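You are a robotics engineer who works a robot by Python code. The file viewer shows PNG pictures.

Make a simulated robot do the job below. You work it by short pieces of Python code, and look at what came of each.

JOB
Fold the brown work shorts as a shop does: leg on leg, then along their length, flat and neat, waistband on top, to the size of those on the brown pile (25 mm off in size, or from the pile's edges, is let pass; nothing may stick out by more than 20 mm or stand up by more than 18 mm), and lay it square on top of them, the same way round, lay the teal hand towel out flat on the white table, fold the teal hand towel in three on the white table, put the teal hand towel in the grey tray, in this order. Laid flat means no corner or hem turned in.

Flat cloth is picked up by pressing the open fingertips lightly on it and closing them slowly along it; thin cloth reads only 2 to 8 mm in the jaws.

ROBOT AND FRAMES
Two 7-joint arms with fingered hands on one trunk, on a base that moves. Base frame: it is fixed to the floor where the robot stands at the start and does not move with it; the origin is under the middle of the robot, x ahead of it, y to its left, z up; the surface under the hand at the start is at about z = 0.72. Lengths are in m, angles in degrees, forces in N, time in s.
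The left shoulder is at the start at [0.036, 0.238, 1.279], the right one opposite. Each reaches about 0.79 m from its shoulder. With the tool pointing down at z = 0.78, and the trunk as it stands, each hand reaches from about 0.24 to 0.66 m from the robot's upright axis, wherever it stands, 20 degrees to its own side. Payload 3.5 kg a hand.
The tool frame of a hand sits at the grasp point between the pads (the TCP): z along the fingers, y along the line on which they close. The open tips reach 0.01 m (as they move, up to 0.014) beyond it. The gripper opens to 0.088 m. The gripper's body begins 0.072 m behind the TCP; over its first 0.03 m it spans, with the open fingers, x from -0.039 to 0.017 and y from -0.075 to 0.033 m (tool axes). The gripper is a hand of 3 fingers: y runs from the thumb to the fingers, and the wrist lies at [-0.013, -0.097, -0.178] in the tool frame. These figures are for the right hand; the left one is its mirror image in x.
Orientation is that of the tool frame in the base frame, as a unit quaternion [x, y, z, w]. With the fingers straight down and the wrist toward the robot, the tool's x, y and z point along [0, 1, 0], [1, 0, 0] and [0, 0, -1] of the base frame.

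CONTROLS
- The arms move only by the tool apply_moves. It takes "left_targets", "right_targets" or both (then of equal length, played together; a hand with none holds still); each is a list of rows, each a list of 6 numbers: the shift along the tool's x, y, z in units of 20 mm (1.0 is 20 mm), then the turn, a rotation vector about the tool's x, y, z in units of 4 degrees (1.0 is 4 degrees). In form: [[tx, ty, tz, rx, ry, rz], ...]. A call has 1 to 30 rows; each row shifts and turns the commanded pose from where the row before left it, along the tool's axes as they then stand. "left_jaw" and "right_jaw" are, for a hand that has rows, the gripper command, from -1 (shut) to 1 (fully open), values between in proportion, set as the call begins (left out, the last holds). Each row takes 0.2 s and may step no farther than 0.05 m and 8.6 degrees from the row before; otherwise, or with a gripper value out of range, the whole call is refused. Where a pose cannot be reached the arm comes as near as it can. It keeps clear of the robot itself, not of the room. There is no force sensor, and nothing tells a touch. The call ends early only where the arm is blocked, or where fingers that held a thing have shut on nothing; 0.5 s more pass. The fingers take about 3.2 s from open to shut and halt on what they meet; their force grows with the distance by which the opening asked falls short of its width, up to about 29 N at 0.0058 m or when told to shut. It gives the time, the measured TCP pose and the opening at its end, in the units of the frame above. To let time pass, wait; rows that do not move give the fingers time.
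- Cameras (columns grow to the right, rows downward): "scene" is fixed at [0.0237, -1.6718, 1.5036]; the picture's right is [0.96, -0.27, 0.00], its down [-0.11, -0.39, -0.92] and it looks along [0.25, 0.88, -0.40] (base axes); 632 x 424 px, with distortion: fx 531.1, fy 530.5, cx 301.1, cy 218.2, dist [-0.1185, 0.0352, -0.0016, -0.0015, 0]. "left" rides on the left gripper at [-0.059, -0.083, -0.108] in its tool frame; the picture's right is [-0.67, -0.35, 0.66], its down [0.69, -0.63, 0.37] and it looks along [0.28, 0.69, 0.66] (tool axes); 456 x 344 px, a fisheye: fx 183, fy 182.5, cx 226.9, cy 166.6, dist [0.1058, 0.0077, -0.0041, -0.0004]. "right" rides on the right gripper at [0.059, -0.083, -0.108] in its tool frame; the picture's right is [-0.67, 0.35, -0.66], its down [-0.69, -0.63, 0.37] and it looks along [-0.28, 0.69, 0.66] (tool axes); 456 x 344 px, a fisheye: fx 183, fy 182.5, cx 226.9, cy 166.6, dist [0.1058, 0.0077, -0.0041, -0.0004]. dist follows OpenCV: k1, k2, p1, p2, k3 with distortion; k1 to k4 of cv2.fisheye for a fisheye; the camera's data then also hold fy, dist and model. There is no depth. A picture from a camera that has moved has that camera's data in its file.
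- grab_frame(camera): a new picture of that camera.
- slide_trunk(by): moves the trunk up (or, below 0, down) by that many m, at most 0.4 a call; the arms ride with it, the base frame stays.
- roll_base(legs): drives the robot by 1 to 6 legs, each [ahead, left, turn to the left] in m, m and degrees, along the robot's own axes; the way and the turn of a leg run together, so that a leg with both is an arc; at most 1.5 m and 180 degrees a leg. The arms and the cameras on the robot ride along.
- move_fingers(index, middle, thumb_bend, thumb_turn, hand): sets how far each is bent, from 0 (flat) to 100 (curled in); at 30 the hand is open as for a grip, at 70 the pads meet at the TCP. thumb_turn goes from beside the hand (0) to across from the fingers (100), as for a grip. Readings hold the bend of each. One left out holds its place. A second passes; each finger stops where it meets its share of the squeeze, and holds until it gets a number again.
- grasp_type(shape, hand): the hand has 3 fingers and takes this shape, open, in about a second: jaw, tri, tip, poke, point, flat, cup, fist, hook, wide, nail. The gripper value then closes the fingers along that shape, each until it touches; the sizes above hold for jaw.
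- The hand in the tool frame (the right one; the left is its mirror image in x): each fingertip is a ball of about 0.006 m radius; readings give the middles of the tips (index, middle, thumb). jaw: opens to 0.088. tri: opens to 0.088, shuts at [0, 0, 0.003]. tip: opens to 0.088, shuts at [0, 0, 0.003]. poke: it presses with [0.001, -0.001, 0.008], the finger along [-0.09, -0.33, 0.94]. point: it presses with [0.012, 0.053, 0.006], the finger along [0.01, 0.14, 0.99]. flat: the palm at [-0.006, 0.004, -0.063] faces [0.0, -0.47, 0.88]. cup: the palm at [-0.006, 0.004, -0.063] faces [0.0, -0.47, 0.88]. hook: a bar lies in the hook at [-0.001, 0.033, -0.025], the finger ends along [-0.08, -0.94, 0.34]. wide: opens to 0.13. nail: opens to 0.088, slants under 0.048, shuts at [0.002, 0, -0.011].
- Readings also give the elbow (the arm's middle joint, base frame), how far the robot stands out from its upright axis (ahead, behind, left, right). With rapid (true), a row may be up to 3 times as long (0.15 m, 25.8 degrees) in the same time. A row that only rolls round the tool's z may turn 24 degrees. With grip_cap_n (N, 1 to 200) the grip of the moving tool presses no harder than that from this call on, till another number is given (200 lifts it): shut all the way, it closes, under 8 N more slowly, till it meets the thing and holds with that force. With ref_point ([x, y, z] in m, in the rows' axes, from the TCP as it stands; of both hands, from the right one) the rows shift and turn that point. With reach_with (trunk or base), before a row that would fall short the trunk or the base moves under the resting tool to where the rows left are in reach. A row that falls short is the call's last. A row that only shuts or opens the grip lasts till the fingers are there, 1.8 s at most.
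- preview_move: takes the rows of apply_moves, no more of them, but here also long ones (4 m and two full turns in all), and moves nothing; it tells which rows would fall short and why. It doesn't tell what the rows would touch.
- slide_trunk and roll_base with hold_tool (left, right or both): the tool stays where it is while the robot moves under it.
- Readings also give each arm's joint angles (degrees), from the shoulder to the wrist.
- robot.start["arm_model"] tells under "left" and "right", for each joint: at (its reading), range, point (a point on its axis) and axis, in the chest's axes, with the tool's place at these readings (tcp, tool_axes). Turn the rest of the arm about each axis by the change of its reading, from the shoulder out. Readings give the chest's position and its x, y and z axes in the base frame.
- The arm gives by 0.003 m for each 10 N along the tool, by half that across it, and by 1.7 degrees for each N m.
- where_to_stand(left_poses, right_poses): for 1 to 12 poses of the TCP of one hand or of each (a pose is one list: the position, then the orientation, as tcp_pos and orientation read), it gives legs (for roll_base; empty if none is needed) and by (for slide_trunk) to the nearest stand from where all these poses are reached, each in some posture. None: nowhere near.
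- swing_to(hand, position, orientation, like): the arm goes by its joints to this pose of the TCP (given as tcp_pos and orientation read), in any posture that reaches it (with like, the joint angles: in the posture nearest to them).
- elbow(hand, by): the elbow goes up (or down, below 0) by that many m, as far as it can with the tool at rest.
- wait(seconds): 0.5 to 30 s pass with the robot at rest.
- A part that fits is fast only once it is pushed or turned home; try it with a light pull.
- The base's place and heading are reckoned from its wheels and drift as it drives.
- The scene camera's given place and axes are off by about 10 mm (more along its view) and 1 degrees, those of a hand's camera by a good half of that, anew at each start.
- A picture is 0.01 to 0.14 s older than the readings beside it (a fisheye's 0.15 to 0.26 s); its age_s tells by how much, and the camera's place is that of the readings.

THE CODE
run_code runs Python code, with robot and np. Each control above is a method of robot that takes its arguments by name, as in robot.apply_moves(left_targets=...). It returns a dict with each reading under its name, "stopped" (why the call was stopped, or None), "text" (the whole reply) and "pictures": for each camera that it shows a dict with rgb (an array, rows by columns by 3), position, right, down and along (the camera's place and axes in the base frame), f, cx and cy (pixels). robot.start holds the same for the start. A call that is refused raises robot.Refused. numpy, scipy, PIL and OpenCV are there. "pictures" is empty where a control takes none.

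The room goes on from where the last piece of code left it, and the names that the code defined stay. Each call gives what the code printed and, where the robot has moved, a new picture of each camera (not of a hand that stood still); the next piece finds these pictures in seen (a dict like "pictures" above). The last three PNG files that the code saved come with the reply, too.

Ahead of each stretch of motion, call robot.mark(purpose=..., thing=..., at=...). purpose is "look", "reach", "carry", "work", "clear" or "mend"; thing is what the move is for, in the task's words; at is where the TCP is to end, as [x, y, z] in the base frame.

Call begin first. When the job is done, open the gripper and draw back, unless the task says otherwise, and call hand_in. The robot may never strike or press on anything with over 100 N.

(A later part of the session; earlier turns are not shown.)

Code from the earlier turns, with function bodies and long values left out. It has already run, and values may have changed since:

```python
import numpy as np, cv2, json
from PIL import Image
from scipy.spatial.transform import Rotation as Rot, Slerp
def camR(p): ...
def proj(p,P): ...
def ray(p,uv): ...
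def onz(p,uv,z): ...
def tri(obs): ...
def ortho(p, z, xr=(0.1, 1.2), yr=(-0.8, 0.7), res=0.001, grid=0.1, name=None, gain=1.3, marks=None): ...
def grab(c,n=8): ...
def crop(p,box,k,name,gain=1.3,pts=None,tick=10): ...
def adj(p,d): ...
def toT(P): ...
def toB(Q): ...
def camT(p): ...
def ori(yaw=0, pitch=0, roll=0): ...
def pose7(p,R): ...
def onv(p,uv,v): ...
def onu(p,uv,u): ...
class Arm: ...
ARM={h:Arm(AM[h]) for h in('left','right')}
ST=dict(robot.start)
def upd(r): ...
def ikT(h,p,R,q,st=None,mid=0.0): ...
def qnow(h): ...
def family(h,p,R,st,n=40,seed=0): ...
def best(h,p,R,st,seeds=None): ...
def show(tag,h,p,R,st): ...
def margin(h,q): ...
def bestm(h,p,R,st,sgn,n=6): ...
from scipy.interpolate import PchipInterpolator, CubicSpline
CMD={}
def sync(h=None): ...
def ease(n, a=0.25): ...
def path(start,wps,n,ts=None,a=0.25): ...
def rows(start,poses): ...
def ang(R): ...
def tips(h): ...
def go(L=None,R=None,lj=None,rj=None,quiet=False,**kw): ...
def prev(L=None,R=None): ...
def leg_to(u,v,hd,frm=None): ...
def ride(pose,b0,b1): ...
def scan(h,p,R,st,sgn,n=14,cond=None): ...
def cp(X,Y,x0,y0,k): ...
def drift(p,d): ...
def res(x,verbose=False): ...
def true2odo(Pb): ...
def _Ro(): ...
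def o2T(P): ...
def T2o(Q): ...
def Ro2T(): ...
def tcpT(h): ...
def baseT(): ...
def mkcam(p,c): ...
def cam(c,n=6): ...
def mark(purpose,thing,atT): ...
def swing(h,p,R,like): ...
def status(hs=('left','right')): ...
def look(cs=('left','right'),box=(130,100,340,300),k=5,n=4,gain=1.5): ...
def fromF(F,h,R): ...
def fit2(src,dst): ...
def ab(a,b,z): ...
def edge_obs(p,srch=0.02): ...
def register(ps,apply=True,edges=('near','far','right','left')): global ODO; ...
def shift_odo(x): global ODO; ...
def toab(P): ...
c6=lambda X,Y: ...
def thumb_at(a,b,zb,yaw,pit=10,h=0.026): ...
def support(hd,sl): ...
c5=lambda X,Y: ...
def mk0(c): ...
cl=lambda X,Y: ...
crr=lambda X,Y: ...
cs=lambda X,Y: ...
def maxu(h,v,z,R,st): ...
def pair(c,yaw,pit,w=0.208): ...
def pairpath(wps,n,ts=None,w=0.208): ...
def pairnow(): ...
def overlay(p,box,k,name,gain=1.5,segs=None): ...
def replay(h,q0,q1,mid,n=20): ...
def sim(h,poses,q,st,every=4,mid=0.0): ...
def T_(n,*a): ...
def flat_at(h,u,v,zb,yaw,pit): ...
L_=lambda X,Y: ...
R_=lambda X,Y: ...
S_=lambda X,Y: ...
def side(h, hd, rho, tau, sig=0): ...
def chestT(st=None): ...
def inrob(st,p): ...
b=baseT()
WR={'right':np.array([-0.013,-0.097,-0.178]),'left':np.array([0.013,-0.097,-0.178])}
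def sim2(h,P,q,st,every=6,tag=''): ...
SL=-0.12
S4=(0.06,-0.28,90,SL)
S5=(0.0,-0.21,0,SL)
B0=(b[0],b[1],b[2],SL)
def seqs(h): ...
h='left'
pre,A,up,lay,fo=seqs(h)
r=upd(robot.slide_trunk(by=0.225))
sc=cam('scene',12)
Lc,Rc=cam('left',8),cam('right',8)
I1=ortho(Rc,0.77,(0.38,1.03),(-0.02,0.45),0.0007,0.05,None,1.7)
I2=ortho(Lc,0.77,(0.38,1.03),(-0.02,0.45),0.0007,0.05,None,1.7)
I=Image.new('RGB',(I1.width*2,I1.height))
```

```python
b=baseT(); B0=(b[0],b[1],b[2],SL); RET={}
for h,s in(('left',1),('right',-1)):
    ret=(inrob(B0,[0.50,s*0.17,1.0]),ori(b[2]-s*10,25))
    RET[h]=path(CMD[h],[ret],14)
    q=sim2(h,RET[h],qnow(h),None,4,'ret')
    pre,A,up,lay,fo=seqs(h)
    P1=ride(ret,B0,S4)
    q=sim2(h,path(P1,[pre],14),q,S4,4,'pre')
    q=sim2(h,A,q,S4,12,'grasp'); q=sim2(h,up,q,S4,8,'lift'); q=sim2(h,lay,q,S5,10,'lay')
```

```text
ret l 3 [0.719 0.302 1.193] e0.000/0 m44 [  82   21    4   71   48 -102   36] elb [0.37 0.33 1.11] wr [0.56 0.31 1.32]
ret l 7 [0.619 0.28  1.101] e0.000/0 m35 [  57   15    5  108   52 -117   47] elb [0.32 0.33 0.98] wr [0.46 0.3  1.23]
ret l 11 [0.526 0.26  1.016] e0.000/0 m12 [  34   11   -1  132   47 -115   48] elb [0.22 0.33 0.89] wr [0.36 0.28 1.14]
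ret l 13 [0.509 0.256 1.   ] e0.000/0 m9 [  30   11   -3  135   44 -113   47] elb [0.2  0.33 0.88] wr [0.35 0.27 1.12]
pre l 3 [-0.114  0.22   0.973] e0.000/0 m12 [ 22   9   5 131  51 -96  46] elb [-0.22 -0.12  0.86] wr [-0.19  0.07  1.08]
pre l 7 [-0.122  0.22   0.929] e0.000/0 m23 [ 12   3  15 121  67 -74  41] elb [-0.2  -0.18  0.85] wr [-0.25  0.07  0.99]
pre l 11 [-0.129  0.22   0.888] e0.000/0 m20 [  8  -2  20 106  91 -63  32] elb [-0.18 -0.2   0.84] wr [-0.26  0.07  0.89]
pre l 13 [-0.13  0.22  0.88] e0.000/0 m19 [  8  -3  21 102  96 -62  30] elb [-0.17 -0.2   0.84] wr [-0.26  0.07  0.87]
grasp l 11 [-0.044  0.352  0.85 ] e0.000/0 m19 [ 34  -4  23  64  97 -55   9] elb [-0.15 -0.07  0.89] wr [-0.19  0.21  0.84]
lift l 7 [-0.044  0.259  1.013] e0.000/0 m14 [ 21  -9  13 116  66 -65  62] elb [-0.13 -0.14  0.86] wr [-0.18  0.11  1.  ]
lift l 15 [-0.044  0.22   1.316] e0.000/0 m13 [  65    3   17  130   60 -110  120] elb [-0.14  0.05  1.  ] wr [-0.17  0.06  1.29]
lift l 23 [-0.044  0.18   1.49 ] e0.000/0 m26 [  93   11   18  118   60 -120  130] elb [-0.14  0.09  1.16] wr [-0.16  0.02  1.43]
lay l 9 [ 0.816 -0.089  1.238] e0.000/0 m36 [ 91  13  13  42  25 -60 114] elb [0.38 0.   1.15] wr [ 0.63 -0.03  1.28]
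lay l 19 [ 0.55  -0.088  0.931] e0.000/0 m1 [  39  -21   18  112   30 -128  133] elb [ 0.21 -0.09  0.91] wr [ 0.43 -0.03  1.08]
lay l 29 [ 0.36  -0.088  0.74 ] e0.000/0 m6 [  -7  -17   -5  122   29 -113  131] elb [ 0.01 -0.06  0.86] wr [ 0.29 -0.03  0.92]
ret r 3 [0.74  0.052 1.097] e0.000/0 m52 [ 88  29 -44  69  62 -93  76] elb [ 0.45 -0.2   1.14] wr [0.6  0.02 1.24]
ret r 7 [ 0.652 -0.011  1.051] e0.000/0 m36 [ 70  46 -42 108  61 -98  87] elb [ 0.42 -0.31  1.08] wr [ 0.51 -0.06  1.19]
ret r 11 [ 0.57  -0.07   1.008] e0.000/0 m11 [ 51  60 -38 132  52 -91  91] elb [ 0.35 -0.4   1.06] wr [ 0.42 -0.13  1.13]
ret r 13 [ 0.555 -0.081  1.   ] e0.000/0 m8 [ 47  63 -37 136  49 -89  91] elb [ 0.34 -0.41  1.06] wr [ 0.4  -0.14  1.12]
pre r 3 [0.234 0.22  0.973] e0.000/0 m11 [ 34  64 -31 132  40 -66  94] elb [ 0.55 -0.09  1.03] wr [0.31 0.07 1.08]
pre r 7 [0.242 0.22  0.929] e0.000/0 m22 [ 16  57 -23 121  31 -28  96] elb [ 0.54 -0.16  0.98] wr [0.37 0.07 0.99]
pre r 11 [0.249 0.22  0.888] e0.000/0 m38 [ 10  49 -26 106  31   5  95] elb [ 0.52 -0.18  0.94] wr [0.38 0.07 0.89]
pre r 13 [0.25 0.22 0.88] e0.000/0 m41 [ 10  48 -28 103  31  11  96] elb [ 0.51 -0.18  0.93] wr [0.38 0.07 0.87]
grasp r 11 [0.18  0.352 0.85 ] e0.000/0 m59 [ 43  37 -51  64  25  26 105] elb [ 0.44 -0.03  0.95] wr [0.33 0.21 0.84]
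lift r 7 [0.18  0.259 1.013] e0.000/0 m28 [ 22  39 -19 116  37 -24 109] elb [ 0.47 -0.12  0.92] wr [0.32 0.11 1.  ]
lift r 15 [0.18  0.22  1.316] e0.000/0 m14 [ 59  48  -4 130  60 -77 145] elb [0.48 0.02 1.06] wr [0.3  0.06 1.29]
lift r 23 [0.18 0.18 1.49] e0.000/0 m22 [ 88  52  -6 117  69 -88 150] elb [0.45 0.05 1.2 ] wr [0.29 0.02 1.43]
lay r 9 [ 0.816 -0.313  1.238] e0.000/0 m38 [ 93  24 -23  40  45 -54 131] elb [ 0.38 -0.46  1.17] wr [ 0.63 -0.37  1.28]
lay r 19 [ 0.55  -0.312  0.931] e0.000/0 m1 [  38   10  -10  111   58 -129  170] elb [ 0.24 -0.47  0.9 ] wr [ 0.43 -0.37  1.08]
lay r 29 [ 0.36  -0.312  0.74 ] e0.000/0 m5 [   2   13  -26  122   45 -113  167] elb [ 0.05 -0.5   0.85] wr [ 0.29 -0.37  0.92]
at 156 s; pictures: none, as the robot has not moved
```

```python
SA=(0.05,-0.245,30)
r=upd(robot.roll_base(legs=[leg_to(*SA)])); sync(); status()
Lc,Rc=cam('left',6),cam('right',6)
x=register([Lc,Rc],apply=False)
SCt=cam('scene',16); crop(SCt,(130,100,255,190),11,'t.png',1.25)
b=baseT(); B0=(b[0],b[1],b[2],SL)
for h in('left','right'):
    pre,A,up,lay,fo=seqs(h); pr=ride(pre,S4,B0)
    q=sim2(h,path(CMD[h],[pr],20),qnow(h),None,4,'pre')
    q=sim2(h,A,q,S4,12,'grasp'); q=sim2(h,up,q,S4,8,'lift'); q=sim2(h,lay,q,S5,10,'lay')
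```

```text
left tcp [0.6202 0.3125 1.2514] [22.7 21.3  1.4] err mm [0. 0. 0.] gap 0.0 bend [0.0, 0.0, 32.0, 0.0] 
    q [105.6, 25.1, -0.2, 27.8, 43.0, -79.4, 20.3] elb [0.246 0.148 1.241]
right tcp [0.7206 0.1104 1.1273] [28.4 12.2 -0.1] err mm [0. 0. 0.] gap 0.0 bend [0.0, 1.0, 32.0, 0.0] 
    q [110.4, 9.4, -48.4, 12.8, 65.0, -70.9, 51.1] elb [ 0.427 -0.184  1.226]
t 158.7 base [ 0.0521 -0.245  30.4512] chest z 1.1486 trunk [-0.226, 0.229] out [0.86, 0.26, 0.31, 0.31]
far 23 off mm 3.3 res 0.01 0.14
left 38 off mm -3.0 res 0.05 0.19
corr [ 3.2 -1.2] -0.13
pre l 3 [0.593 0.296 1.209] e0.000/0 m46 [ 88  23   7  57  49 -93  35] elb [0.24 0.17 1.14] wr [0.44 0.27 1.33]
pre l 7 [0.534 0.261 1.114] e0.000/0 m38 [ 62  16  17  89  59 -99  51] elb [0.2  0.16 1.  ] wr [0.36 0.27 1.21]
pre l 11 [0.473 0.224 1.017] e0.000/0 m26 [ 38   4  24 106  66 -89  52] elb [0.13 0.09 0.9 ] wr [0.28 0.26 1.08]
pre l 15 [0.414 0.188 0.922] e0.000/0 m14 [ 19  -9  30 108  82 -77  39] elb [ 0.06 -0.    0.85] wr [0.21 0.23 0.93]
pre l 19 [0.387 0.172 0.88 ] e0.000/0 m9 [ 12 -13  32 103  93 -75  31] elb [ 0.04 -0.04  0.85] wr [0.19 0.21 0.87]
grasp l 11 [-0.044  0.352  0.85 ] e0.000/0 m13 [ 38  -9  35  64  90 -63  10] elb [-0.12 -0.06  0.89] wr [-0.19  0.21  0.84]
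lift l 7 [-0.044  0.259  1.013] e0.000/0 m2 [ 25 -20  23 116  68 -77  56] elb [-0.08 -0.13  0.88] wr [-0.18  0.11  1.  ]
lift l 15 [-0.044  0.22   1.316] e0.000/0 m13 [  68   -7   24  130   58 -116  113] elb [-0.09  0.04  1.01] wr [-0.17  0.06  1.29]
lift l 23 [-0.044  0.18   1.49 ] e0.000/0 m26 [  96    3   24  118   56 -124  123] elb [-0.1   0.09  1.16] wr [-0.16  0.02  1.43]
lay l 9 [ 0.816 -0.089  1.238] e0.000/0 m33 [ 92  11  20  42  20 -60 110] elb [ 0.37 -0.01  1.15] wr [ 0.63 -0.03  1.28]
lay l 19 [ 0.55  -0.088  0.931] e0.000/0 m1 [  39  -21   18  112   30 -128  133] elb [ 0.21 -0.09  0.91] wr [ 0.43 -0.03  1.08]
lay l 29 [ 0.36  -0.088  0.74 ] e0.000/0 m6 [  -7  -17   -5  122   29 -113  131] elb [ 0.01 -0.06  0.86] wr [ 0.29 -0.03  0.92]
pre r 3 [0.704 0.08  1.099] e0.000/0 m50 [ 92  27 -46  57  65 -82  75] elb [ 0.51 -0.27  1.16] wr [ 0.6  -0.02  1.25]
pre r 7 [0.668 0.012 1.036] e0.000/0 m52 [ 67  43 -39  91  60 -70  93] elb [ 0.52 -0.4   1.07] wr [ 0.59 -0.13  1.15]
pre r 11 [ 0.632 -0.057  0.971] e0.000/0 m37 [ 39  48 -29 107  48 -44  98] elb [ 0.47 -0.5   0.98] wr [ 0.57 -0.24  1.04]
pre r 15 [ 0.596 -0.125  0.908] e0.000/0 m36 [ 16  48 -25 107  42  -8  90] elb [ 0.39 -0.57  0.94] wr [ 0.53 -0.32  0.92]
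pre r 19 [ 0.579 -0.155  0.88 ] e0.000/0 m41 [ 11  50 -30 103  40  12  88] elb [ 0.37 -0.59  0.94] wr [ 0.52 -0.35  0.87]
grasp r 11 [0.18  0.352 0.85 ] e0.000/0 m60 [ 45  38 -55  64  32  27 100] elb [ 0.44 -0.02  0.96] wr [0.33 0.21 0.84]
lift r 7 [0.18  0.259 1.013] e0.000/0 m28 [ 21  35 -16 116  43 -27 101] elb [ 0.46 -0.12  0.91] wr [0.32 0.11 1.  ]
lift r 15 [0.18  0.22  1.316] e0.000/0 m14 [ 59  43  -2 130  61 -81 142] elb [0.46 0.02 1.05] wr [0.3  0.06 1.29]
lift r 23 [0.18 0.18 1.49] e0.000/0 m24 [ 88  48  -3 117  69 -92 148] elb [0.44 0.06 1.19] wr [0.29 0.02 1.43]
lay r 9 [ 0.816 -0.313  1.238] e0.000/0 m38 [ 92  23 -19  40  42 -55 129] elb [ 0.38 -0.45  1.17] wr [ 0.63 -0.37  1.28]
lay r 19 [ 0.55  -0.312  0.931] e0.000/0 m1 [  38   10  -10  111   58 -129  170] elb [ 0.24 -0.47  0.9 ] wr [ 0.43 -0.37  1.08]
lay r 29 [ 0.36  -0.312  0.74 ] e0.000/0 m5 [   2   13  -26  122   45 -113  167] elb [ 0.05 -0.5   0.85] wr [ 0.29 -0.37  0.92]
at 159 s; pictures: scene, right, left, t.png
```

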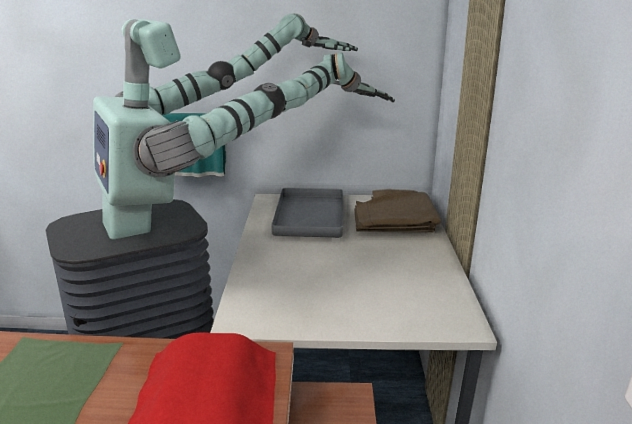

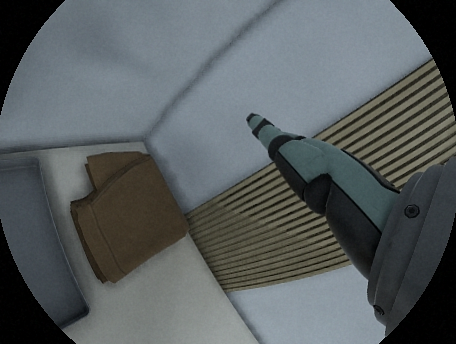

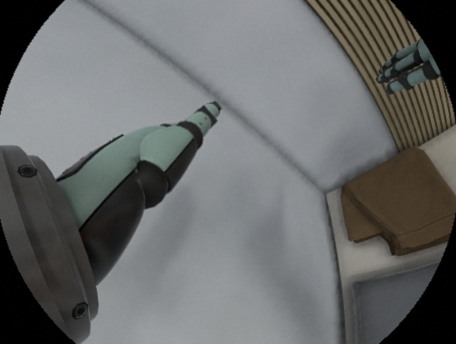

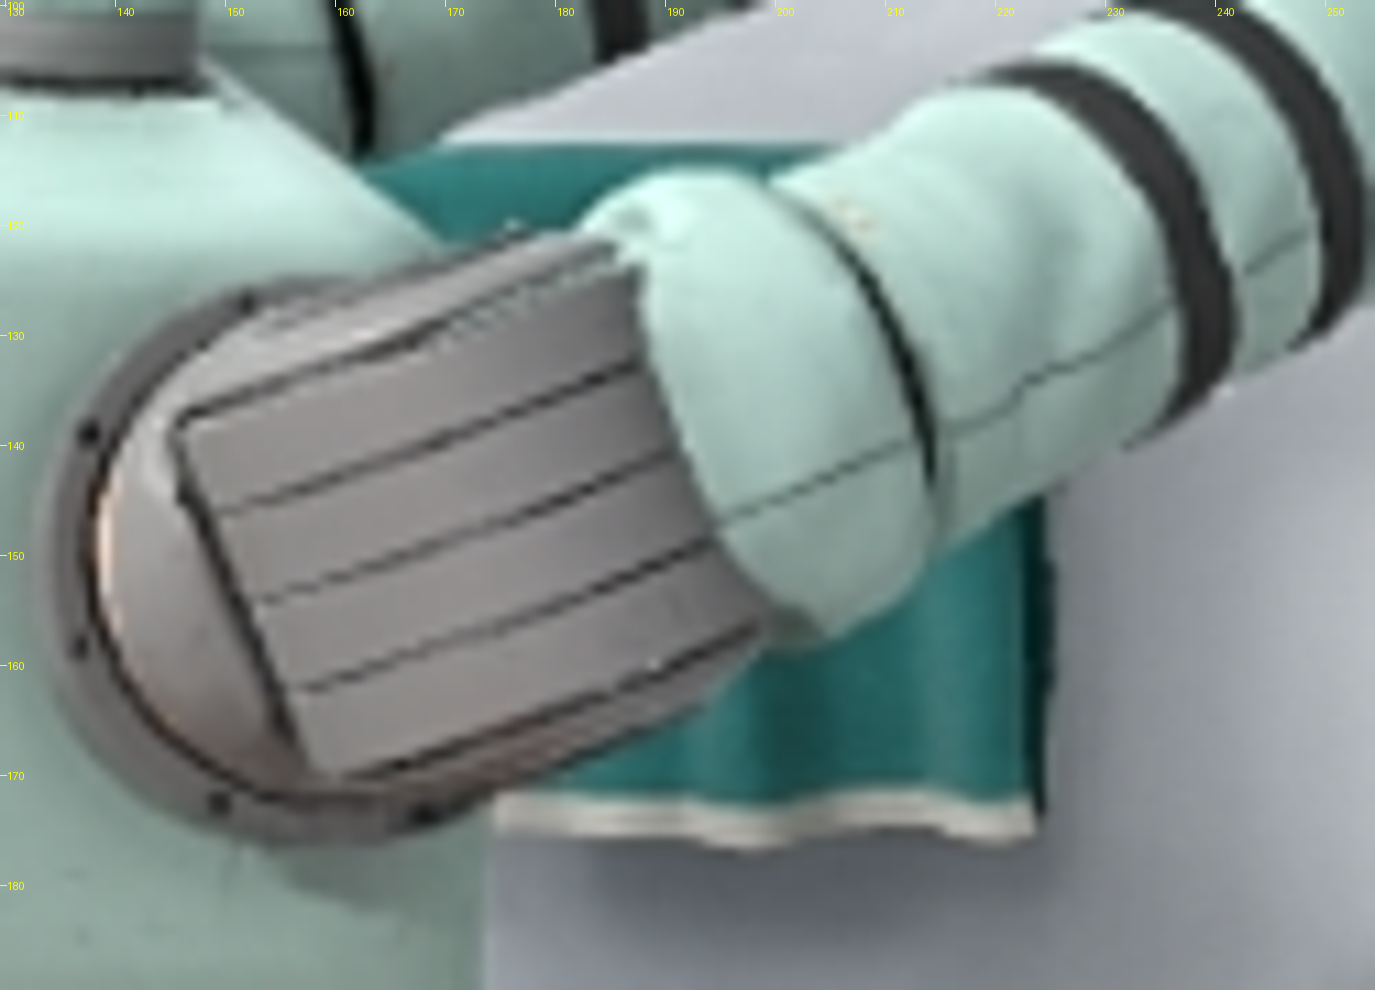

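```python
shift_odo([0.001,-0.0012,np.radians(-0.1)]); sync(); b=baseT(); B0=(b[0],b[1],b[2],SL)
def pregrasp(h):
    s=1 if h=='left' else -1
    return (np.array([0.068-s*0.20,0.25,0.885]),side(h,90,0,15))
prR=ride(pregrasp('right'),S4,B0); prL=ride(pregrasp('left'),S4,B0)
qR,ep,er,J=ikT('right',*prR,np.radians([6,13,4,98,102,-42,24]),None); print(np.round(np.degrees(qR)),ep,J[3])
c,Rc_=chestT(); q0=qnow('right')
for t in np.linspace(0,1,7):
    p,R,J,_=ARM['right'].fk(q0+(qR-q0)*t,True); print(np.round(c+Rc_@p,2),np.round(c+Rc_@J[3],2))
PL=path(CMD['left'],[prL],17); sim2('left',PL,qnow('left'),None,4); r=prev(L=PL)
```

```text
[ 11.  18.   7.  93. 111. -48.  24.] 9.094867230458226e-05 [ 0.3112 -0.4811  0.861 ]
[0.72 0.11 1.13] [ 0.43 -0.18  1.23]
[0.67 0.14 1.01] [ 0.46 -0.21  1.15]
[0.62 0.14 0.94] [ 0.47 -0.24  1.06]
[0.6  0.11 0.9 ] [ 0.46 -0.29  0.99]
[0.6  0.05 0.89] [ 0.43 -0.35  0.93]
[ 0.61 -0.05  0.88] [ 0.38 -0.42  0.88]
[ 0.62 -0.16  0.89] [ 0.31 -0.48  0.86]
 l 3 [0.59  0.291 1.195] e0.000/0 m45 [ 84  23   9  61  51 -95  37] elb [0.24 0.17 1.13] wr [0.43 0.27 1.32]
 l 7 [0.526 0.254 1.082] e0.000/0 m36 [ 56  13  20  91  63 -96  50] elb [0.19 0.15 0.97] wr [0.35 0.28 1.17]
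 l 11 [0.462 0.216 0.97 ] e0.000/0 m22 [ 33   0  29 101  77 -85  45] elb [0.11 0.06 0.88] wr [0.27 0.27 1.  ]
 l 15 [0.417 0.19  0.892] e0.000/0 m14 [ 21  -9  34  96  94 -81  34] elb [0.07 0.   0.86] wr [0.22 0.25 0.88]
 l 16 [0.413 0.187 0.885] e0.000/0 m13 [ 20  -9  35  95  95 -81  33] elb [ 0.07 -0.    0.85] wr [0.22 0.24 0.87]
every row is in reach
left fingertips at the last pose, as now bent (base frame): [[0.512, 0.101, 0.894], [0.52, 0.101, 0.875], [0.473, 0.104, 0.918]]
at 159 s; pictures: scene
```

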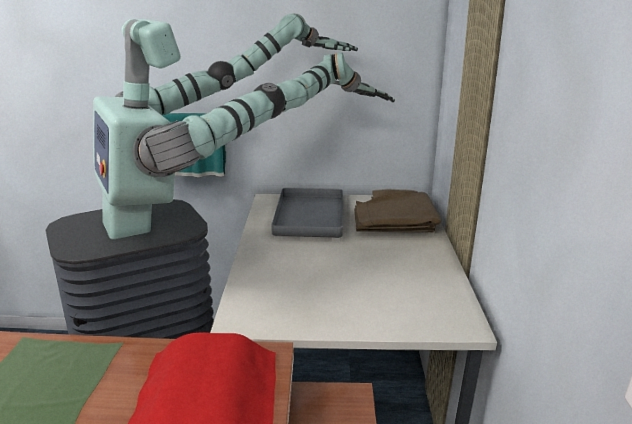

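```python
def pregrasp(h):
    s=1 if h=='left' else -1
    return (np.array([0.068-s*0.20,0.225,0.885]),side(h,90,0,15))
prR=ride(pregrasp('right'),S4,B0); prL=ride(pregrasp('left'),S4,B0)
qR,ep,er,J=ikT('right',*prR,np.radians([6,13,4,98,102,-42,24]),None)
for h in('right','left'): upd(robot.grasp_type(shape='jaw',hand=h))
swing('right',*prR,np.degrees(qR))
PL=path(CMD['left'],[prL],16); go(L=PL,lj=0.1)
```

```text
right tcp [ 0.5939 -0.1707  0.8851] [ -99.7 -115.1   89.7] err mm [-0.1 -0.2  0.1] gap 0.0818 bend [31.0, 30.0, 34.0, 97.0] 
    q [8.4, 42.6, -16.2, 99.1, 148.5, -20.7, -8.1] elb [ 0.351 -0.577  0.916]
t 164.0 base [ 0.0531 -0.246  30.3512] chest z 1.1487 trunk [-0.226, 0.229] out [0.83, 0.26, 0.3, 0.51]
left tcp [0.3912 0.1735 0.8842] [-103.1  148.6  -89.8] err mm [-0.7 -1.2 -0.8] gap 0.047 bend [48.0, 48.0, 48.0, 100.0] 
    q [7.0, 11.5, 10.0, 99.8, 104.8, -51.8, 28.2] elb [-0.033  0.055  0.849]
t 168.1 base [ 0.0531 -0.246  30.3512] chest z 1.1489 trunk [-0.226, 0.229] out [0.56, 0.26, 0.39, 0.51]
at 168 s; pictures: scene, right, left
```

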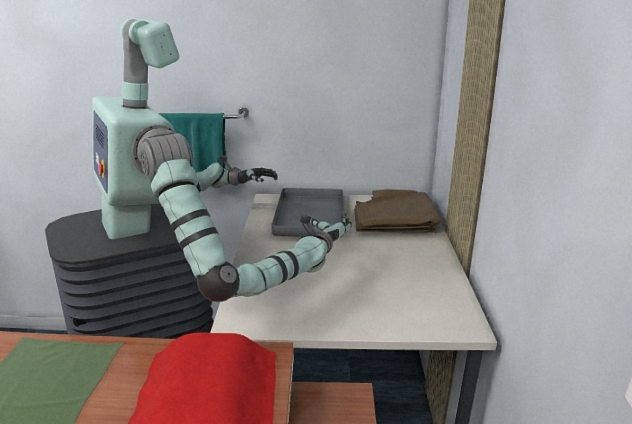

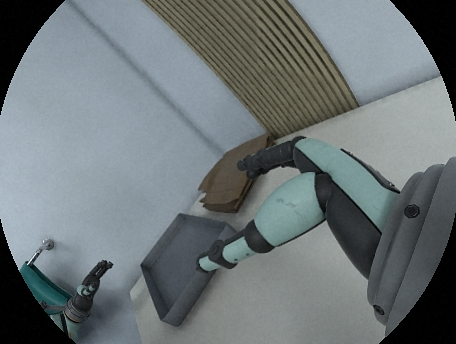

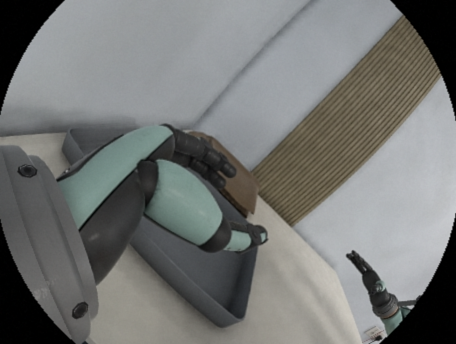

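```python
S4=(0.062,-0.275,90,SL)
r=upd(robot.roll_base(legs=[leg_to(*S4[:3])])); sync(); status()
Lc,Rc=cam('left',8),cam('right',8); sc=cam('scene',8)
x=register([Lc,Rc],apply=False)
overlay(Lc,(0,0,456,344),3,'left.png'); overlay(Rc,(0,0,456,344),3,'right.png')
```

```text
left tcp [-0.1254  0.2301  0.884 ] [-28.6 133.2 -89.9] err mm [0. 0. 0.] gap 0.047 bend [48.0, 48.0, 48.0, 100.0] 
    q [7.0, 11.4, 10.0, 99.8, 104.8, -51.8, 28.1] elb [-0.241 -0.195  0.849]
right tcp [0.2738 0.2272 0.8856] [ -43.6 -118.1   89.9] err mm [0. 0. 0.] gap 0.0818 bend [31.0, 30.0, 34.0, 97.0] 
    q [8.6, 42.5, -16.3, 98.8, 148.5, -20.8, -8.1] elb [ 0.498 -0.188  0.917]
t 173.3 base [ 0.0593 -0.2748 89.5512] chest z 1.1489 trunk [-0.226, 0.229] out [0.56, 0.26, 0.39, 0.51]
near 3 off mm 12.9 res 0.03 0.02
left 10 off mm 14.7 res 0.03 1.37
corr [-1.4  5.8] 1.39
at 174 s; pictures: scene, right, left, left.png, right.png
```

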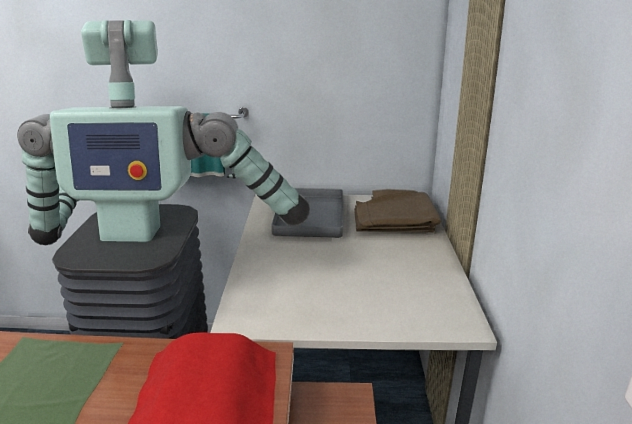

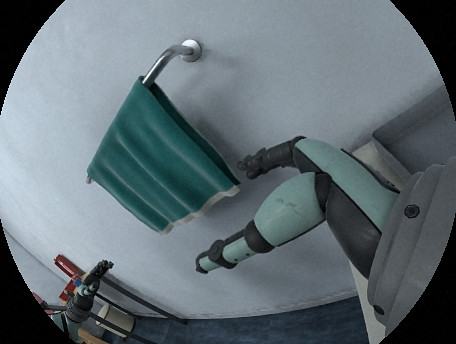

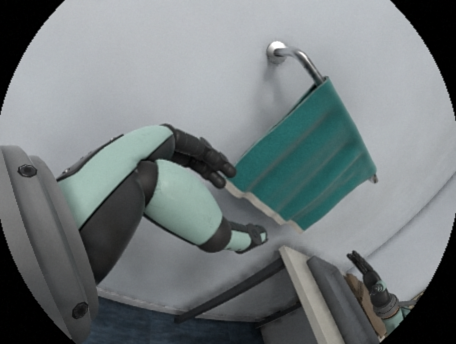

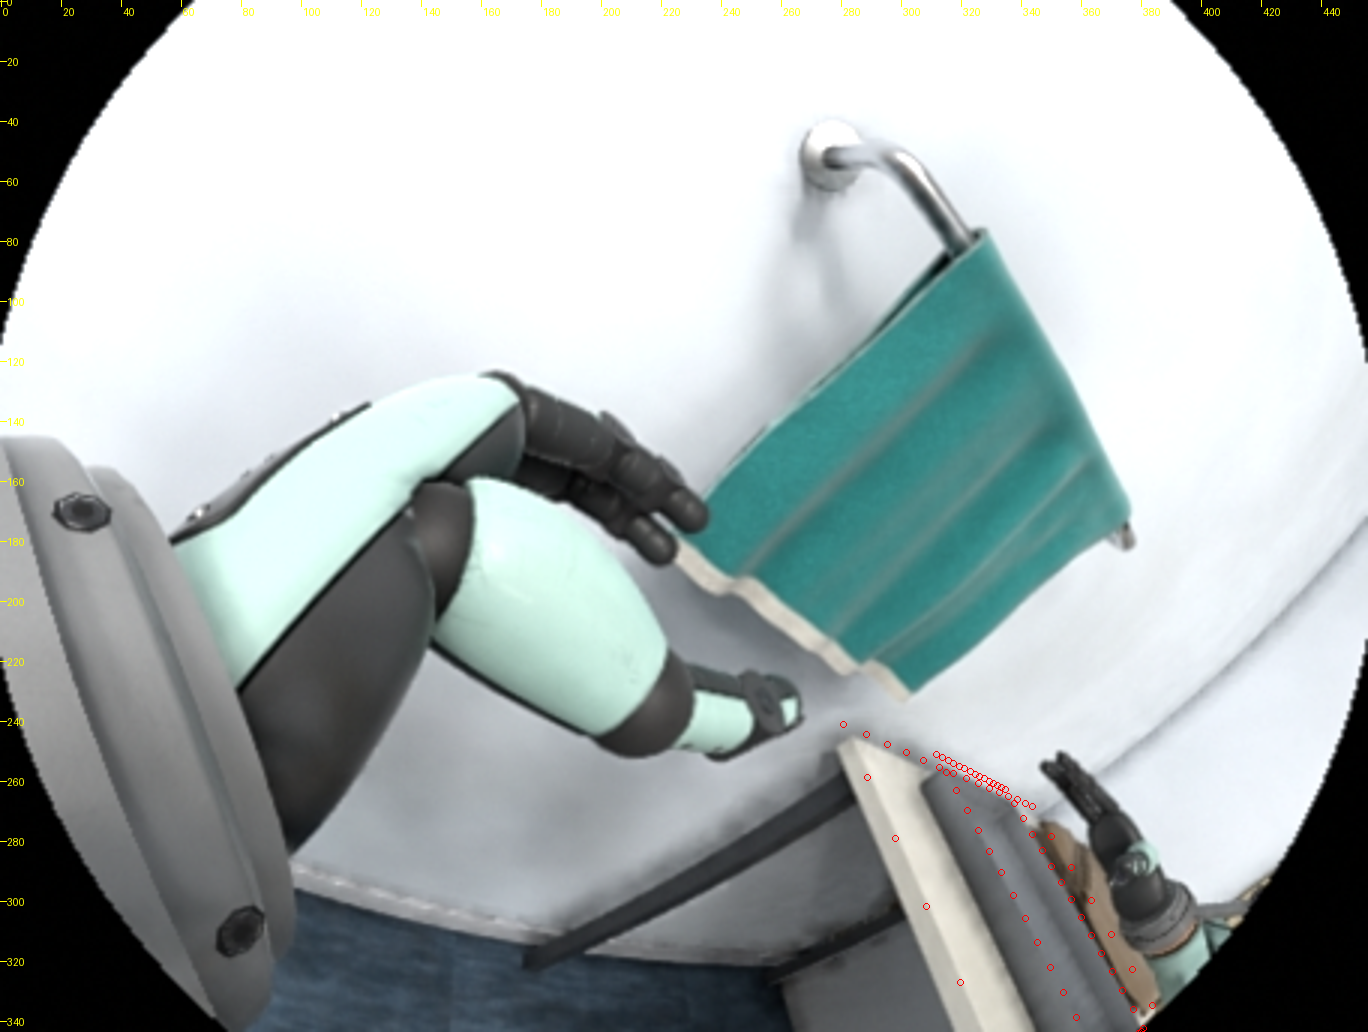

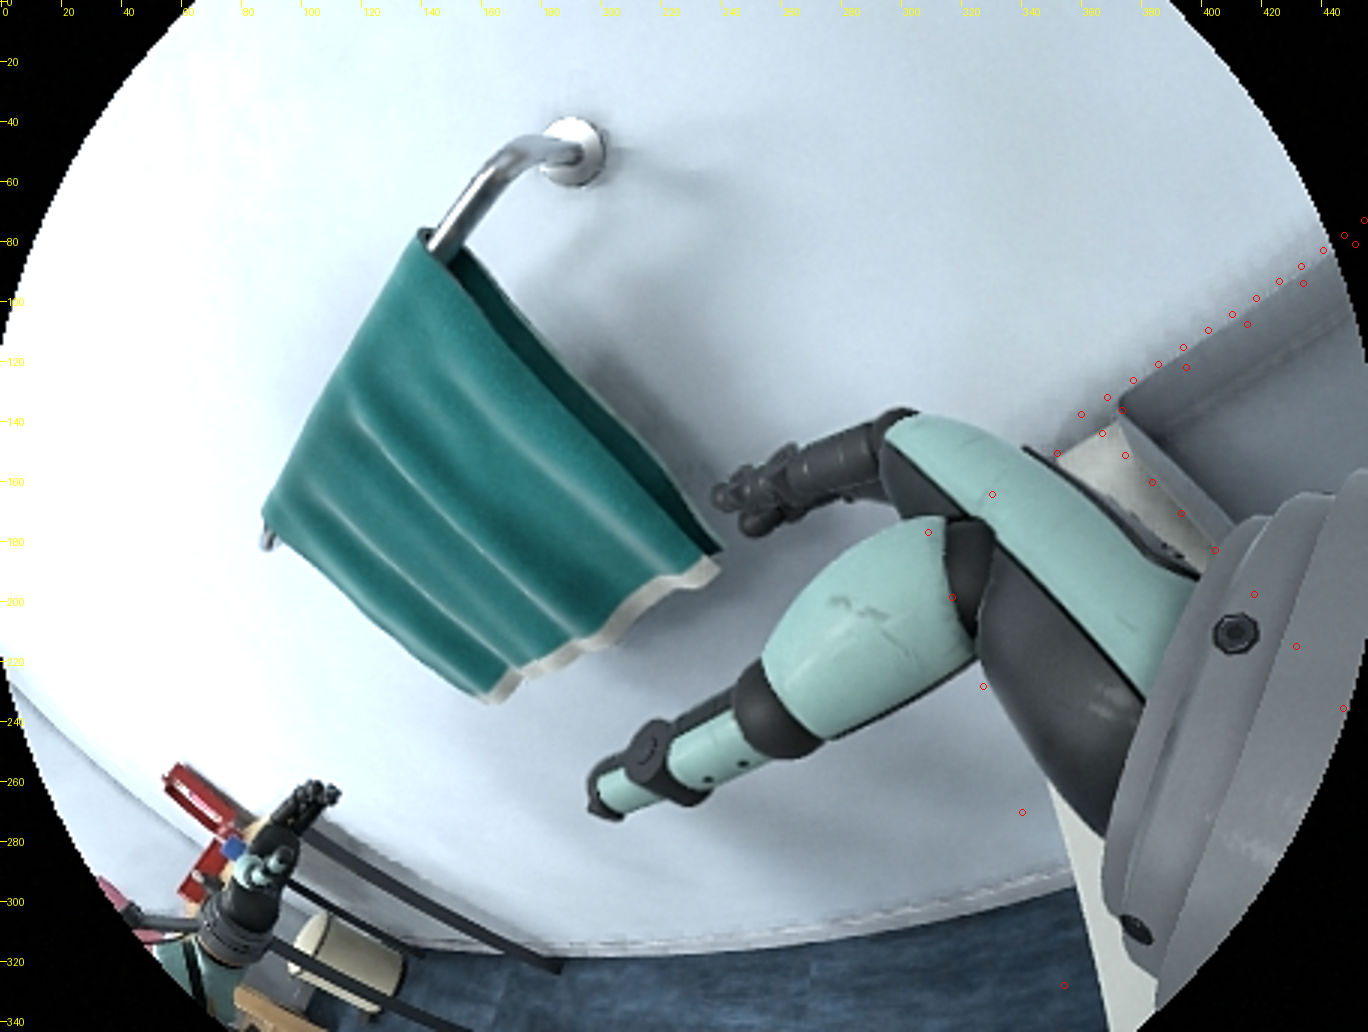

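```python
Lc,Rc=cam('left',16),cam('right',16)
crop(Lc,(200,30,400,290),6,'left.png',1.25,tick=20); crop(Rc,(70,30,270,250),6,'right.png',1.25,tick=20)
crop(Rc,(330,100,456,344),5,'r2.png',1.25,tick=20)
```

```text
at 176 s; pictures: left.png, right.png, r2.png
```

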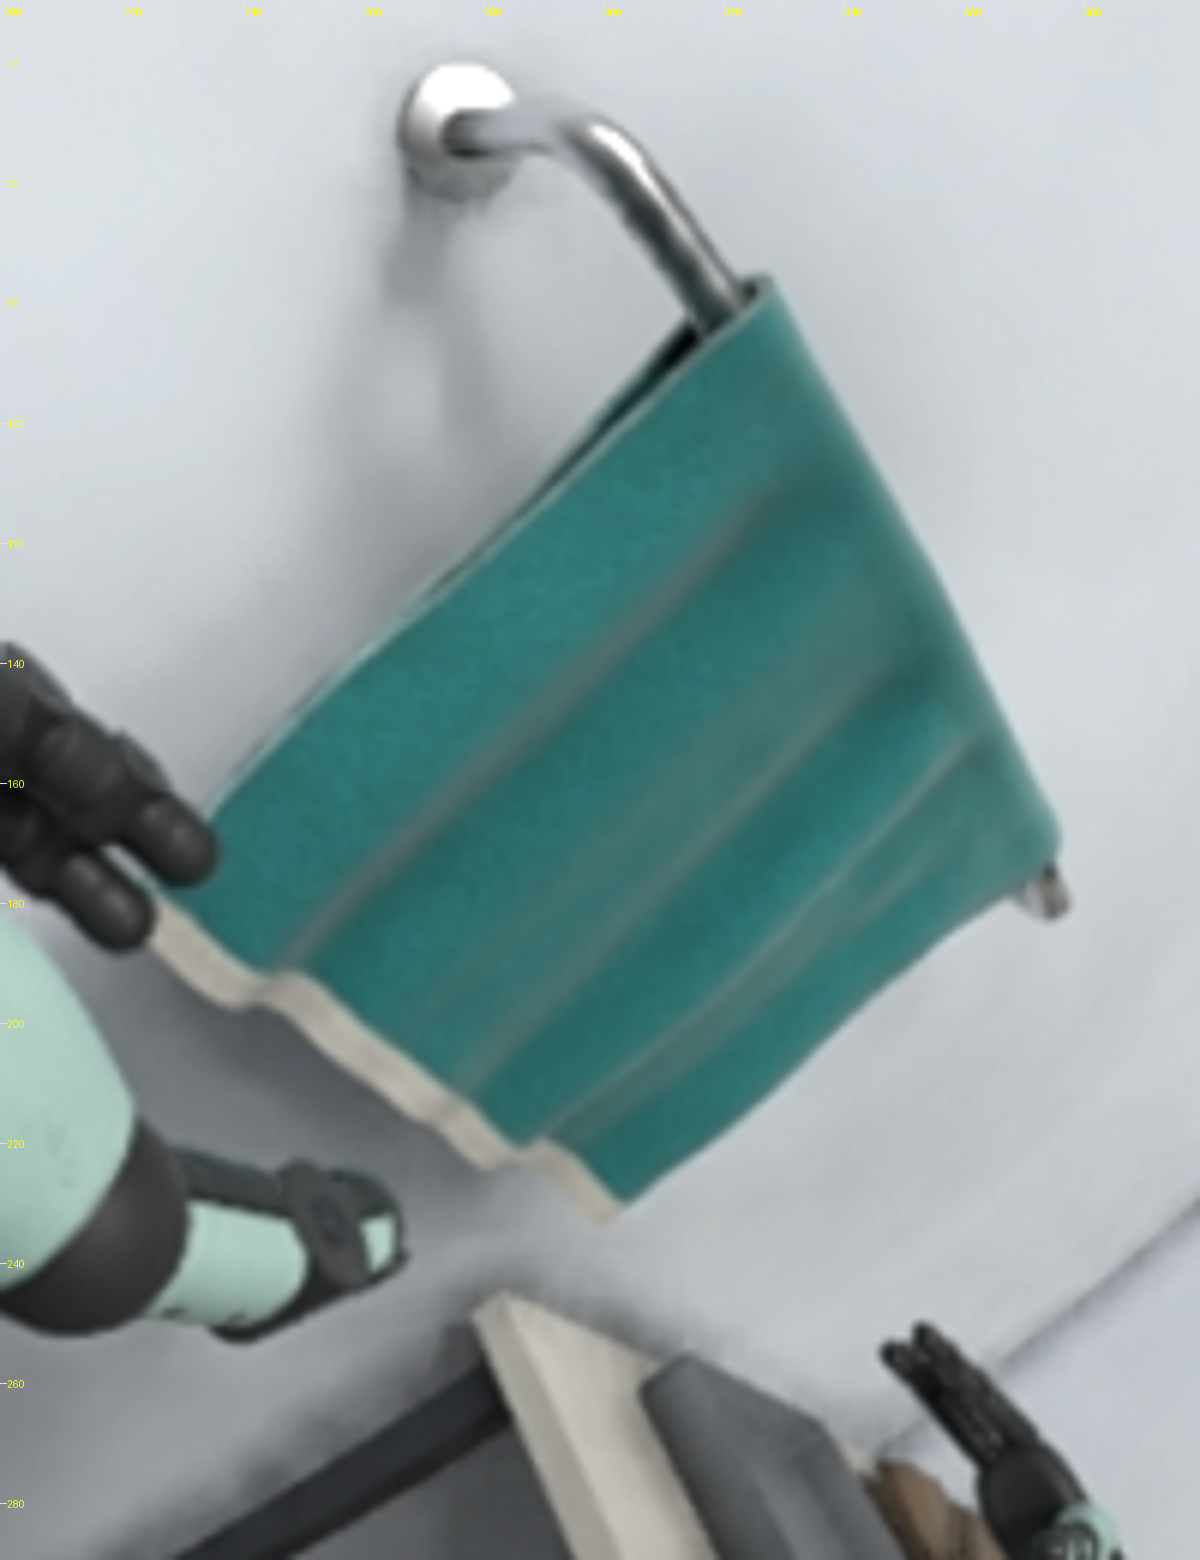

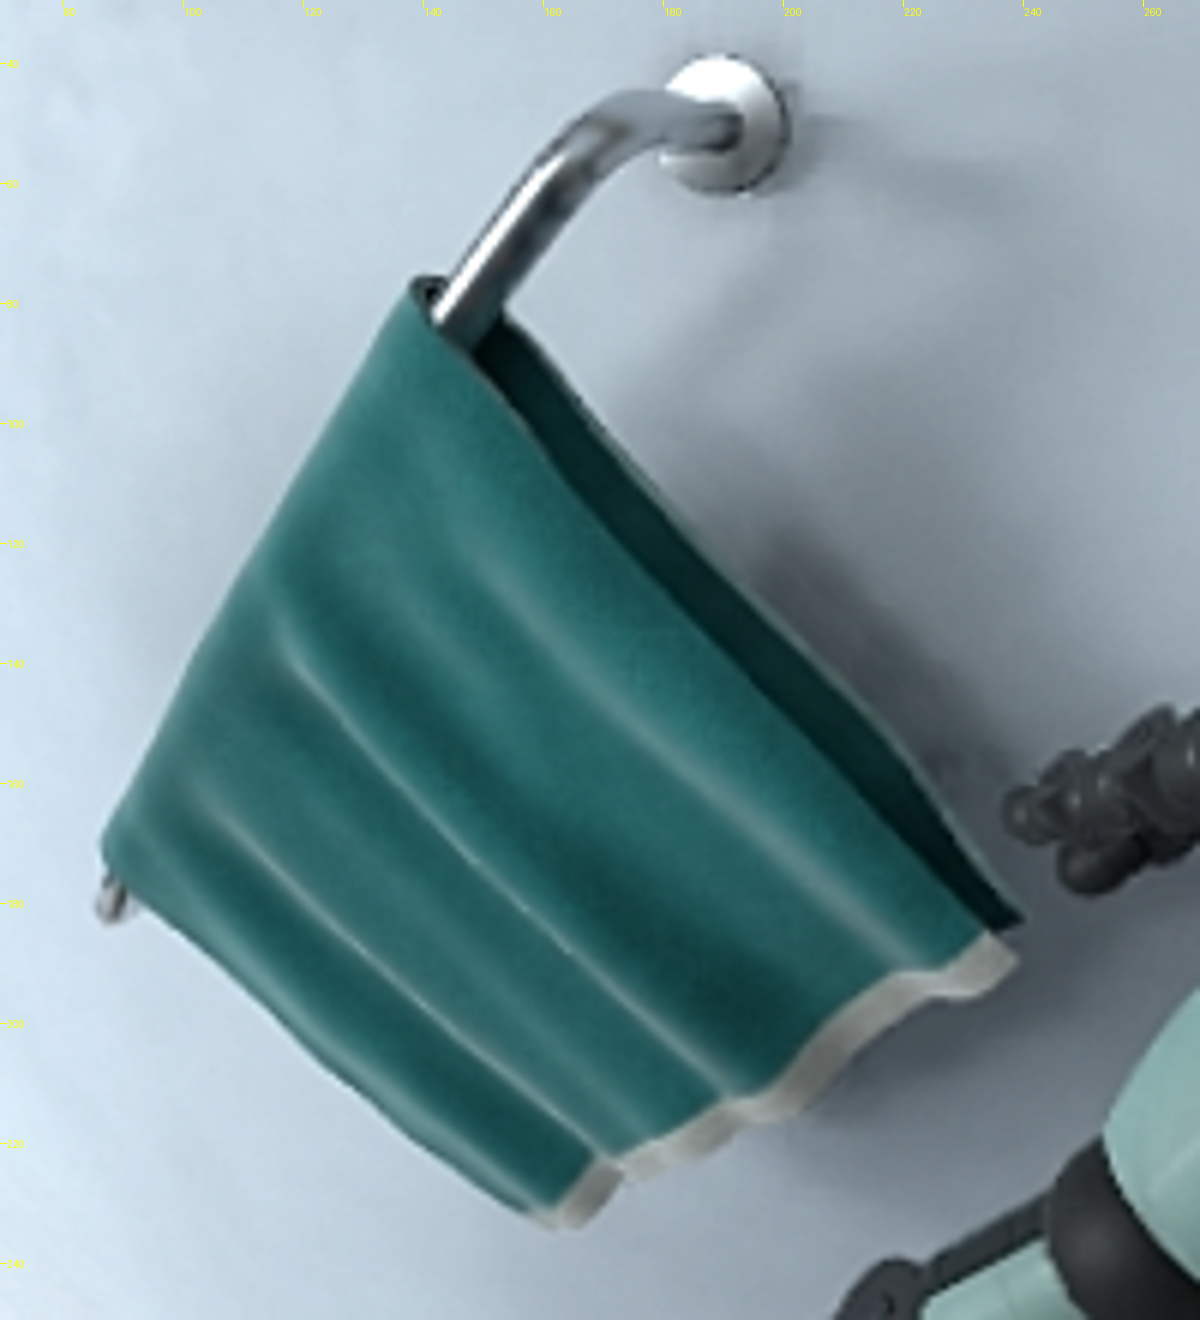

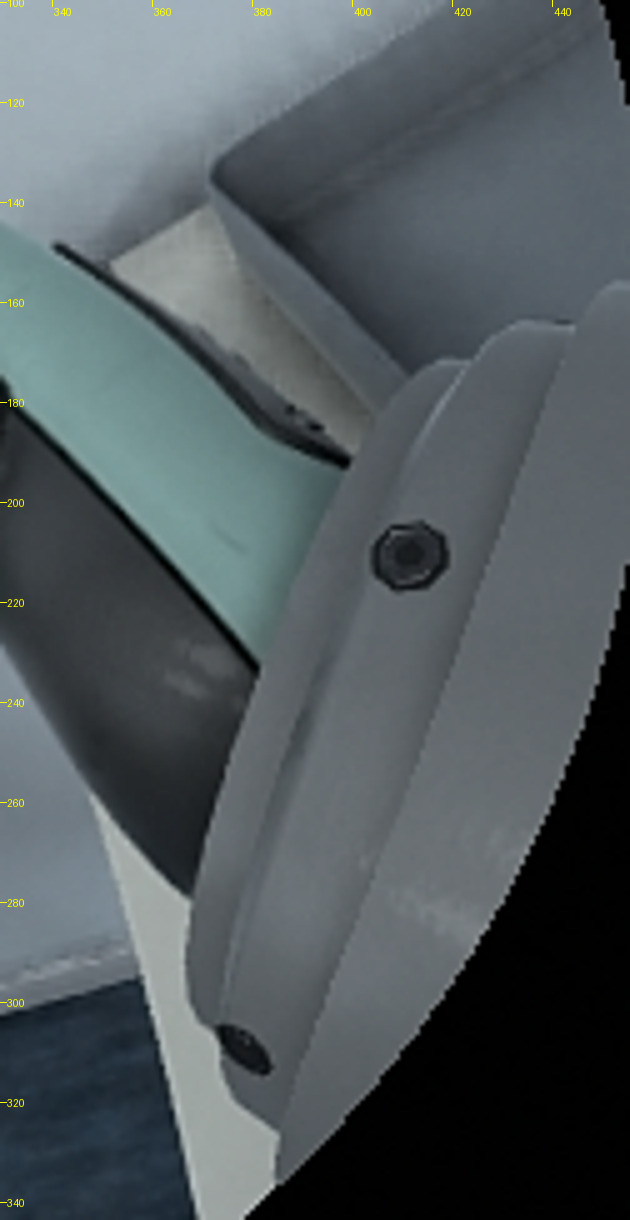

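```python
Lq=lambda X,Y:cp(X,Y,200,30,6); Rq=lambda X,Y:cp(X,Y,70,30,6); Sq=lambda X,Y:cp(X,Y,130,100,11)
print('table corner L',onz(Lc,Lq(507,1292),0.7202)); 
for X,Y in((92,795),(140,970),(198,1215)): print('near edge R',onz(Rc,cp(X,Y,330,100,5),0.7202))
for X,Y in((112,262),(205,203)): print('left edge R',onz(Rc,cp(X,Y,330,100,5),0.7202))
T_('top R',(Lc,Lq(1058,828)),(Rc,Rq(415,282)))
T_('top L',(Lc,Lq(772,283)),(Rc,Rq(103,840)))
T_('bot R',(Lc,Lq(607,1226)),(Rc,Rq(1019,960)))
T_('bot R hemtop',(Lc,Lq(625,1205)),(Rc,Rq(990,932)))
print(Lc['position'],Rc['position'])
```

```text
table corner L [[0.3189 0.425  0.7202]]
near edge R [[0.3196 0.2424 0.7202]]
near edge R [[0.3181 0.1972 0.7202]]
near edge R [[0.3173 0.1454 0.7202]]
left edge R [[0.4044 0.4336 0.7202]]
left edge R [[0.4463 0.433  0.7202]]
top R [0.2231 0.3702 1.0625] [ 0.1 -0.1  0.1  0.1]
top L [-0.0503  0.3755  1.0621] [-0.1  0.1 -0.1 -0.1]
bot R [0.2116 0.3622 0.8199] [ 0.4 -0.8  0.8  1.2]
bot R hemtop [0.2105 0.3642 0.8315] [ 0.4 -0.8  0.8  1.1]
[-0.2084  0.1263  0.9362] [0.3562 0.1167 0.9524]
at 176 s; pictures: none, as the robot has not moved
```

```python
Lraw,Rraw=grab('left',16),grab('right',16)
shift_odo([0,0,np.radians(1.35)]); sync()
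Lc,Rc=mkcam(Lraw,'left'),mkcam(Rraw,'right'); print(baseT())
def curve_tri(pa,ptsa,pb,ptsb,vr=(0.32,0.43)):
    B=np.array(ptsb,float); t=np.r_[0,np.cumsum(np.linalg.norm(np.diff(B,axis=0),axis=1))]
    Bd=PchipInterpolator(t,B)(np.linspace(0,t[-1],400)); out=[]
    for a in ptsa:
        X=np.array([onv(pa,a,v)[0] for v in np.linspace(*vr,220)]); uv=proj(pb,X)
        d=np.linalg.norm(uv[:,None]-Bd[None],axis=2).min(1); i=d.argmin(); out.append(np.r_[X[i],d[i]])
    return np.round(np.array(out),4)
RF=[Rq(*p) for p in((470,355),(530,435),(600,515),(700,620),(800,725),(900,835),(990,932),(1019,960))]
RB=[Rq(*p) for p in((510,315),(570,395),(650,485),(750,590),(850,692),(905,755),(950,830),(990,885),(1024,922))]
LRF=[Lq(*p) for p in((1025,885),(960,925),(880,985),(800,1060),(720,1138),(625,1205),(607,1226))]
print('right front (R x L)\n',curve_tri(Rc,RF,Lc,LRF))
SRB=[Sq(*p) for p in((1045,210),(1045,330),(1045,450),(1052,600),(1053,680),(1046,760),(1045,815))]
SRF=[Sq(*p) for p in((1022,210),(1020,330),(1017,450),(1020,600),(1023,700),(1028,795),(1033,838))]
print('right front (R x S)\n',curve_tri(Rc,RF,SCt,SRF))
print('right back (R x S)\n',curve_tri(Rc,RB,SCt,SRB))
LF=[Lq(*p) for p in((700,348),(620,425),(540,510),(440,595),(360,662),(290,730),(215,815))]
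LB=[Lq(*p) for p in((685,325),(610,410),(530,498),(440,580),(350,655),(285,720),(210,805))]
SLF=[Sq(*p) for p in((232,200),(240,330),(245,470),(250,600),(262,690),(288,793),(297,828))]
print('left front (L x S)\n',curve_tri(Lc,LF,SCt,SLF))
RLF=[Rq(*p) for p in((135,900),(210,955),(300,1035),(380,1110),(450,1162),(530,1212))]
print('left front (L x R sil)\n',curve_tri(Lc,LF,Rc,RLF))
crop(Lc,(205,110,295,205),13,'left.png',1.4,tick=10)
```

```text
[ 0.0593 -0.2748 90.9012]
right front (R x L)
 [[0.2089 0.3657 1.0369 0.5124]
 [0.2033 0.3687 1.0135 0.0933]
 [0.2002 0.3707 0.9875 0.0658]
 [0.1987 0.3717 0.9507 0.1105]
 [0.1991 0.3692 0.9132 0.1144]
 [0.1989 0.3657 0.8736 0.0293]
 [0.1961 0.3672 0.8342 0.0389]
 [0.1968 0.3662 0.8223 0.1195]]
right front (R x S)
 [[0.2041 0.3742 1.0399 0.0175]
 [0.203  0.3692 1.0137 0.0313]
 [0.2008 0.3697 0.9873 0.0319]
 [0.1972 0.3742 0.9507 0.0274]
 [0.1958 0.3747 0.9123 0.0502]
 [0.1946 0.3727 0.8713 0.0444]
 [0.1952 0.3687 0.8334 0.037 ]
 [0.1959 0.3677 0.8215 0.0255]]
right back (R x S)
 [[0.2133 0.3873 1.0422 1.056 ]
 [0.2081 0.3898 1.0171 0.0121]
 [0.2063 0.3898 0.9855 0.0178]
 [0.2032 0.3943 0.9469 0.0307]
 [0.203  0.3948 0.9071 0.0299]
 [0.2025 0.3928 0.8833 0.0219]
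 [0.2025 0.3808 0.8612 0.0684]
 [0.2    0.3793 0.841  0.0531]
 [0.1984 0.3808 0.8244 0.045 ]]
left front (L x S)
 [[-0.0686  0.3707  1.0351  0.0389]
 [-0.07    0.3702  1.006   0.0479]
 [-0.0711  0.3672  0.9758  0.0732]
 [-0.074   0.3682  0.9428  0.0507]
 [-0.0764  0.3692  0.9163  0.0583]
 [-0.0774  0.3687  0.8908  0.076 ]
 [-0.0752  0.3692  0.8597  0.0473]]
left front (L x R sil)
 [[-0.071   0.3667  1.0335  0.036 ]
 [-0.0703  0.3697  1.0059  0.0939]
 [-0.0693  0.3702  0.9763  0.0877]
 [-0.0725  0.3707  0.9429  0.0812]
 [-0.0759  0.3702  0.9162  0.132 ]
 [-0.0763  0.3707  0.8905  0.0861]
 [-0.0738  0.3717  0.8589  0.0447]]
at 178 s; pictures: left.png
```

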